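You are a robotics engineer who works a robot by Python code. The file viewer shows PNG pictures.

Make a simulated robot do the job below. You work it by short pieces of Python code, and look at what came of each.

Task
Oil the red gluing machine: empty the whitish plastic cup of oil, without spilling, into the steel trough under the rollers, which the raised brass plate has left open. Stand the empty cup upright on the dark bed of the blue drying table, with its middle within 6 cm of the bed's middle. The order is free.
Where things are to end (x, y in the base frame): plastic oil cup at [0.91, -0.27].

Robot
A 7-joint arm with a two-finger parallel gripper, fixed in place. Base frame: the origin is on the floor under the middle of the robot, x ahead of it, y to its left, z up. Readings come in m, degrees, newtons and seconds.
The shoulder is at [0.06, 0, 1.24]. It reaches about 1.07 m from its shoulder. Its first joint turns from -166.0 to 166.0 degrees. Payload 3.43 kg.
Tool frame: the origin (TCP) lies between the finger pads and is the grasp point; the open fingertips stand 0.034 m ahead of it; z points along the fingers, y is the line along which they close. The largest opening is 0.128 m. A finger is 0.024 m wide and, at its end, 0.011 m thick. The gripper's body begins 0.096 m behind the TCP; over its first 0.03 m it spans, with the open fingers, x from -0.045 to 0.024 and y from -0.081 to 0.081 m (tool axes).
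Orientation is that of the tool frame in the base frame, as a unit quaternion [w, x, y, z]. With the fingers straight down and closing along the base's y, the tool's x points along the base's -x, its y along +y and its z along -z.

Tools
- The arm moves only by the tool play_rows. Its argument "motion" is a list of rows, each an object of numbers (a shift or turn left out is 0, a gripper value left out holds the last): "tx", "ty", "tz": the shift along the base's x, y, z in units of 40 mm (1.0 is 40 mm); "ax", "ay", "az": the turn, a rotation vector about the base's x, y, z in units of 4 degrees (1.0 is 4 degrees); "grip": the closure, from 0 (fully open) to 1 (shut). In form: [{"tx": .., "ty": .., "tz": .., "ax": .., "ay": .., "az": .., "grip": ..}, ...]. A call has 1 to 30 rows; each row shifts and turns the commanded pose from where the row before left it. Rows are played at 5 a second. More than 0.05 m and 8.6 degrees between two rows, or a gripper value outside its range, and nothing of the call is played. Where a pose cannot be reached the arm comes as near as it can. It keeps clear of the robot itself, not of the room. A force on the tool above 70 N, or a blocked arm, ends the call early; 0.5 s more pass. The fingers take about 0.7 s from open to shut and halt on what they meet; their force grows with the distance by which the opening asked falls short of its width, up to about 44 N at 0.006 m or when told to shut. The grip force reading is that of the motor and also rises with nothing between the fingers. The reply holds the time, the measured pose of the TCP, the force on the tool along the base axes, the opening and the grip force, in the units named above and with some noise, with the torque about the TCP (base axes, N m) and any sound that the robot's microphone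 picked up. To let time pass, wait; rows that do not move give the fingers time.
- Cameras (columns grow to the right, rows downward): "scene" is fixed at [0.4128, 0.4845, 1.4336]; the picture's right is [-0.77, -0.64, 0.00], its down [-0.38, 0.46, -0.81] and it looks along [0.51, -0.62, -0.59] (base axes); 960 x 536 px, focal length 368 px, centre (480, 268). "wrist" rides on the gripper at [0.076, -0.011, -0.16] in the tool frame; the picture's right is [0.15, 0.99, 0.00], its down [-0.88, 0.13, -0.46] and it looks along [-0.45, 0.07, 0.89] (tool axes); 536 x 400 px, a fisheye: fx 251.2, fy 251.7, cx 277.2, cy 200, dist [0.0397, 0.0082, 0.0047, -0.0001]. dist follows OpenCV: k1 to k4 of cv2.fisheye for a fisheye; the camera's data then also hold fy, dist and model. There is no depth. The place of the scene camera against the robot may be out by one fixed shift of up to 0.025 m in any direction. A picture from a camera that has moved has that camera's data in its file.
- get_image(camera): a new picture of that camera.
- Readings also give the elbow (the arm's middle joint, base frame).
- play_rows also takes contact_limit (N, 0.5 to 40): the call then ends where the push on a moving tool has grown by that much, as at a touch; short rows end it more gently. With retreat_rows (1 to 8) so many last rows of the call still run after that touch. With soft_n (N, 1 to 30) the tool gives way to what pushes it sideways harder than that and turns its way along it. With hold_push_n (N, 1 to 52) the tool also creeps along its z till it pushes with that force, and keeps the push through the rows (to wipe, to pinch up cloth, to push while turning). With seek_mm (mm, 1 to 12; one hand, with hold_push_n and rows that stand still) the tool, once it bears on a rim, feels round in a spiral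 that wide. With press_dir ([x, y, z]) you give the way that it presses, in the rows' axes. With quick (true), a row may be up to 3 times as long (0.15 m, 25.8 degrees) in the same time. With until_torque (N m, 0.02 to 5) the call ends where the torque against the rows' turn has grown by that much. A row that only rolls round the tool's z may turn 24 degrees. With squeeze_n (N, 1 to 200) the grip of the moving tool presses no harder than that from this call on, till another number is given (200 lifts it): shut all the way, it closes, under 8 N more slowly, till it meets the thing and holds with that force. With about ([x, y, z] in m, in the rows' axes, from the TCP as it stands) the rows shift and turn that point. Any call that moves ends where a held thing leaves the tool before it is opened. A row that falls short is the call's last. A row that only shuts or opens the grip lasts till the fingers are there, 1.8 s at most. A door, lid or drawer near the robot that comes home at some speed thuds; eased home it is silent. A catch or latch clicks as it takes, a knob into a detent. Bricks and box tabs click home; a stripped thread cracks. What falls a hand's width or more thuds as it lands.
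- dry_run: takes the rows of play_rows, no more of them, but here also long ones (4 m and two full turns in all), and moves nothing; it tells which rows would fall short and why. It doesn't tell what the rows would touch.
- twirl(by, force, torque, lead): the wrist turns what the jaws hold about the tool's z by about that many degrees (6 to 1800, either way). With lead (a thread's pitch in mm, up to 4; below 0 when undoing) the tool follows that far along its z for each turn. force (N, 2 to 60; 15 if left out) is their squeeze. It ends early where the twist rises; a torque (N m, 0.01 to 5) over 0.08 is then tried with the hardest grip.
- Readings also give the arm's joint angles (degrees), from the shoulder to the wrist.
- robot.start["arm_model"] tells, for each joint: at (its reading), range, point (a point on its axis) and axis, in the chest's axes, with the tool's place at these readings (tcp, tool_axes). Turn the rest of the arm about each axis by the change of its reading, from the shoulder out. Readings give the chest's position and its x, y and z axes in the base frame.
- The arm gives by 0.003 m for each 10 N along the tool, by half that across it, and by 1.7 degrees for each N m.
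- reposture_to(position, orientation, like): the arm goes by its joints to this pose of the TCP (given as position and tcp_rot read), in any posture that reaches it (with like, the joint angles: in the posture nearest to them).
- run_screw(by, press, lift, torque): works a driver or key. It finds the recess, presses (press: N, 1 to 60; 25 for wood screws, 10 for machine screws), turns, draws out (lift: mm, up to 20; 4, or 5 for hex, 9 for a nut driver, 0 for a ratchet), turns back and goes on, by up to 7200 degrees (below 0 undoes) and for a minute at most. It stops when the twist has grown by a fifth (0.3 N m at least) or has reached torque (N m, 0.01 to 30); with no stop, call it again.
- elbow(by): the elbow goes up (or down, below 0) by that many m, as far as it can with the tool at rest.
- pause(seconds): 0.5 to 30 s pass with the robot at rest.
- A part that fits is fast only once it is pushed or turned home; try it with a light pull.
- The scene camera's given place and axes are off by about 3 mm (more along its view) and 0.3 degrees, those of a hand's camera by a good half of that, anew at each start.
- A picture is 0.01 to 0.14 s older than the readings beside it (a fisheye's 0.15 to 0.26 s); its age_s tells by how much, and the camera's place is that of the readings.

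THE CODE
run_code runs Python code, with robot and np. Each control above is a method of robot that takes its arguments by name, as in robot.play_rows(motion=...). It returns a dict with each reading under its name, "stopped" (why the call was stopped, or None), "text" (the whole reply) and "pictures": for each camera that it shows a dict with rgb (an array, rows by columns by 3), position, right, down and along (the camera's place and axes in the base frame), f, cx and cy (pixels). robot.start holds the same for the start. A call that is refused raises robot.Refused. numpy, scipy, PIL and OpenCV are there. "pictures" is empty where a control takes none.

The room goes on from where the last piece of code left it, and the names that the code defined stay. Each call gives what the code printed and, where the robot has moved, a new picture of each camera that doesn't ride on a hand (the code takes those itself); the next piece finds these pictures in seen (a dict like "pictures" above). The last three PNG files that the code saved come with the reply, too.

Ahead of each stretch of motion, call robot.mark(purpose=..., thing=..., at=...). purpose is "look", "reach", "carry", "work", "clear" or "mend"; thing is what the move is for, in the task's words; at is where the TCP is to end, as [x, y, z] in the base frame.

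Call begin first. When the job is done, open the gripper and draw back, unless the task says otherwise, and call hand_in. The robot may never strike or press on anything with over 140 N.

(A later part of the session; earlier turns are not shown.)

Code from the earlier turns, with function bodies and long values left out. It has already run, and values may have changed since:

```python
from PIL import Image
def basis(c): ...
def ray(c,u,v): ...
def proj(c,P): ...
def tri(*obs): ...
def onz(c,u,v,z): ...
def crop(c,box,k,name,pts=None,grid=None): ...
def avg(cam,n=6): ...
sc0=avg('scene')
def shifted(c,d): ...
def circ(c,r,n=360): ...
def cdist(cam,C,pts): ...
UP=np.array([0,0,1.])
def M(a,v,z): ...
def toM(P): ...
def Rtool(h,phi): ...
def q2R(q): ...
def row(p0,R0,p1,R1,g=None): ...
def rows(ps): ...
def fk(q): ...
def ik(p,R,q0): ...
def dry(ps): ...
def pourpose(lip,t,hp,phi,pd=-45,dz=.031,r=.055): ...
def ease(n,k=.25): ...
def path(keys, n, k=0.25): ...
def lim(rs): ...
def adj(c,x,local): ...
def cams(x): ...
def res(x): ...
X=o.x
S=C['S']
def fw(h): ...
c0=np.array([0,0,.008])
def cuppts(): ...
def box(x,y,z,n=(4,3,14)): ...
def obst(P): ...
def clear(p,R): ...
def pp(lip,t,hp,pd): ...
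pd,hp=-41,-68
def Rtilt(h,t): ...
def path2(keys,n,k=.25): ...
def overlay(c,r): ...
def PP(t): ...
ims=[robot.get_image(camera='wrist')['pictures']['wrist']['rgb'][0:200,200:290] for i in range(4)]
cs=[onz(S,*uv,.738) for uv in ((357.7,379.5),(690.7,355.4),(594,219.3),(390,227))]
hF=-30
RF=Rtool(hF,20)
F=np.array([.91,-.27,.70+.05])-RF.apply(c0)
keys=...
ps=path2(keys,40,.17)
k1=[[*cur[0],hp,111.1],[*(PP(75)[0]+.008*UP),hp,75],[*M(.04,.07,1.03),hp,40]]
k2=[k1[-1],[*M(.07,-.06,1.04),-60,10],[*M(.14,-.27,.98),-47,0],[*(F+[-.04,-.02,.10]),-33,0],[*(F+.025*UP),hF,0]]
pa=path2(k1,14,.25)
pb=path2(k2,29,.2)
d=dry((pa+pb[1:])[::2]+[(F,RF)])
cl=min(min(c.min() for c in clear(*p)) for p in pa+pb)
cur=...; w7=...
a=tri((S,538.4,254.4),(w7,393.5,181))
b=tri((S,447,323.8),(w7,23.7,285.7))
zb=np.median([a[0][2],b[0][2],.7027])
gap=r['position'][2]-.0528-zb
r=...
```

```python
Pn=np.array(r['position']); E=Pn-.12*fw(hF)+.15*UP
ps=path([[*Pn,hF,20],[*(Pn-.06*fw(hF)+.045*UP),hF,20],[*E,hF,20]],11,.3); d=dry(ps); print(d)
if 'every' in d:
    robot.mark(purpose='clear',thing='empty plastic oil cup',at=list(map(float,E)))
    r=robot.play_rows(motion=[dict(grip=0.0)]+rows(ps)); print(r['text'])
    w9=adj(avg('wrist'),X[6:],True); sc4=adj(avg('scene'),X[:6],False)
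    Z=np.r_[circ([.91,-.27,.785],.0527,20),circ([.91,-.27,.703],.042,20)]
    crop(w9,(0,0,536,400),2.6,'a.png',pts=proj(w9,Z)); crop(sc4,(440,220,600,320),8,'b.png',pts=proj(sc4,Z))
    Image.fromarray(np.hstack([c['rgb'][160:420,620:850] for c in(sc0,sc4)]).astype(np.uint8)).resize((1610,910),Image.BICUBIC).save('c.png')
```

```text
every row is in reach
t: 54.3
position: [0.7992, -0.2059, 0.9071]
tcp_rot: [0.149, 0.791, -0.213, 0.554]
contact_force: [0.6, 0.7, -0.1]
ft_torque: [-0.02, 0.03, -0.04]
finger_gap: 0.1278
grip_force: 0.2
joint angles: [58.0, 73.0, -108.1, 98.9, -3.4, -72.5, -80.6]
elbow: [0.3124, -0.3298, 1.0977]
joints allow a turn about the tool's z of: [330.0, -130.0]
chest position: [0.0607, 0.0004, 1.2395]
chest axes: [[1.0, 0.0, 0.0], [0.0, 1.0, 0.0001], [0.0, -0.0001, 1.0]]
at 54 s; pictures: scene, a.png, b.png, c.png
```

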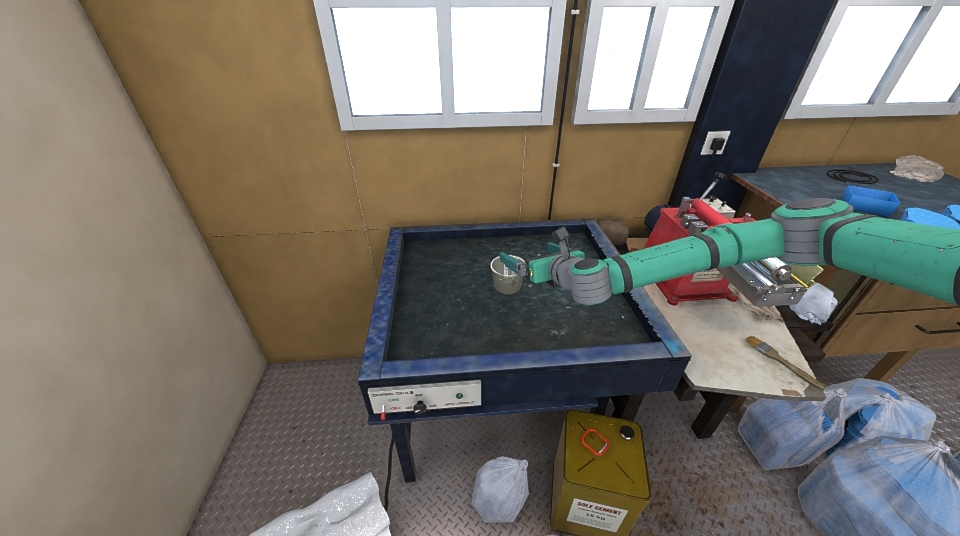

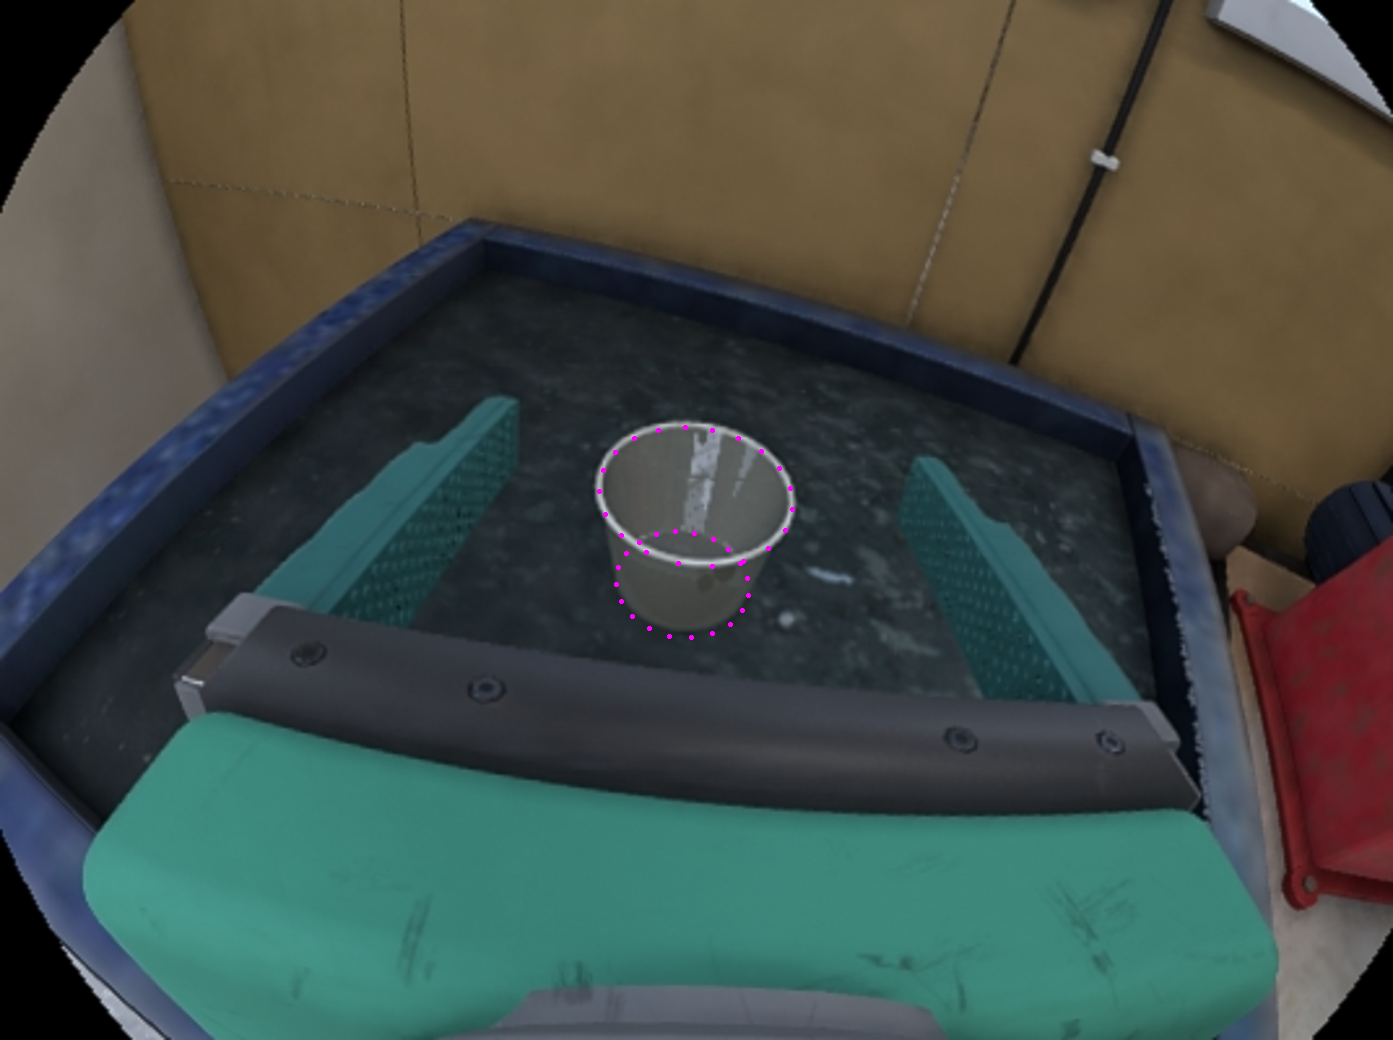

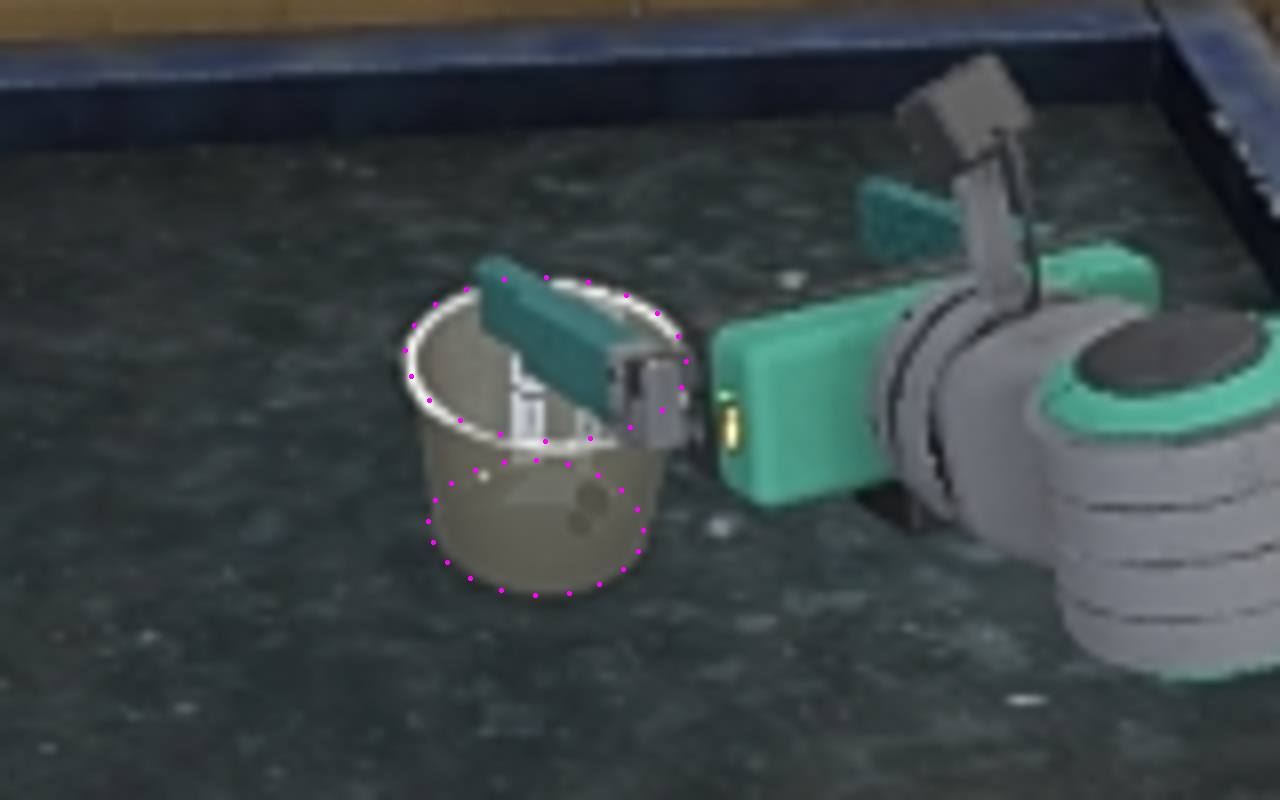

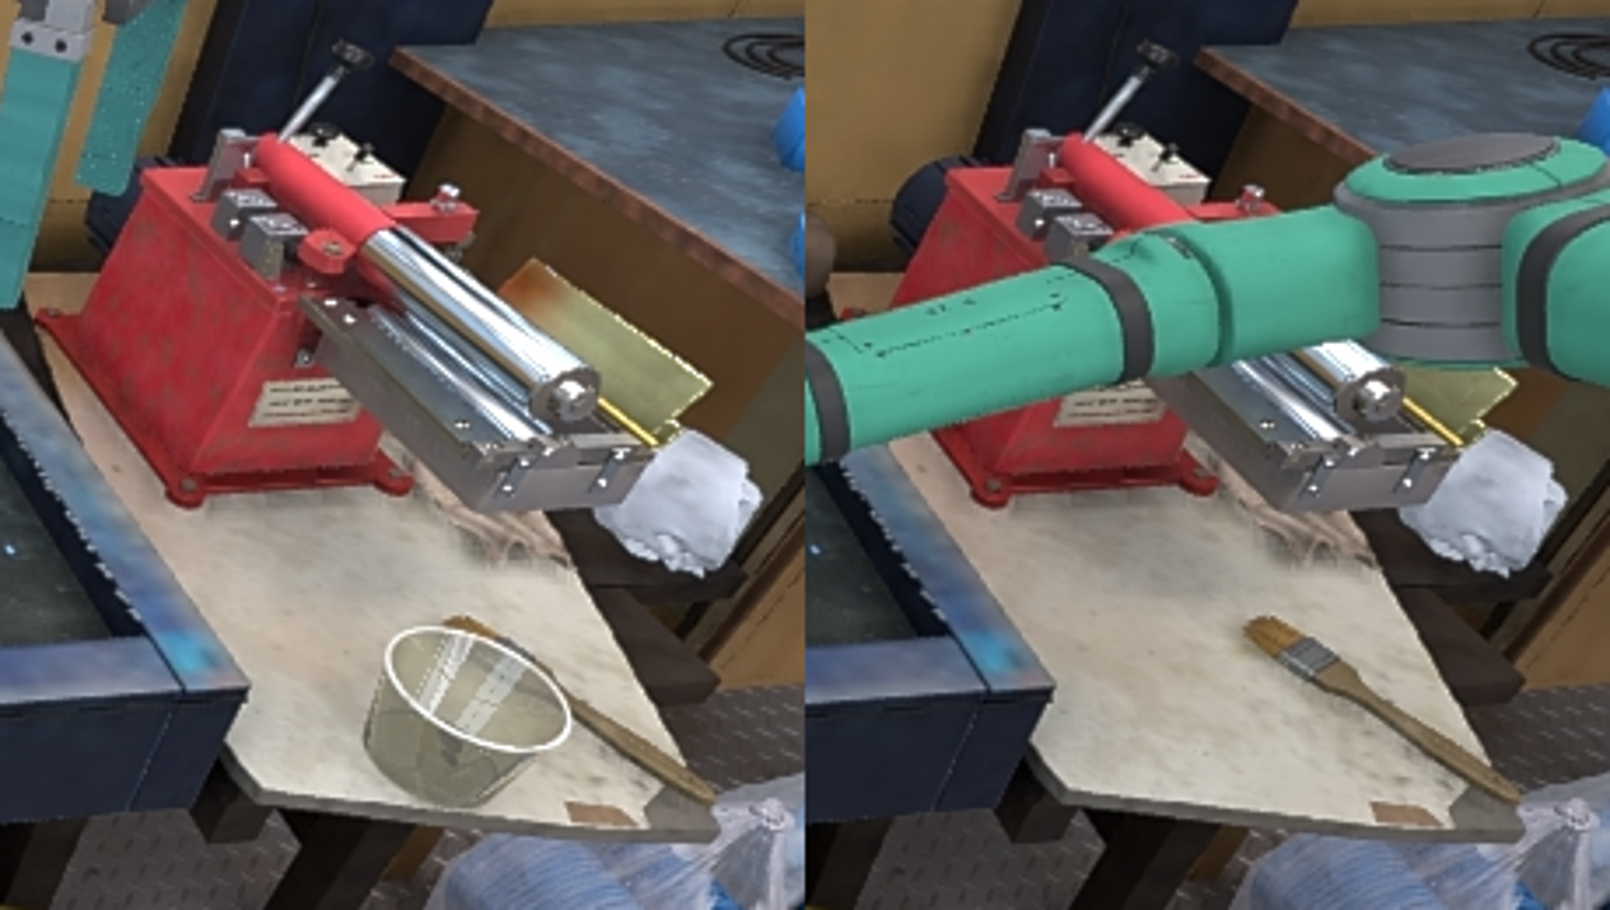

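Request:
hand_in()

```text
Handed in.
```

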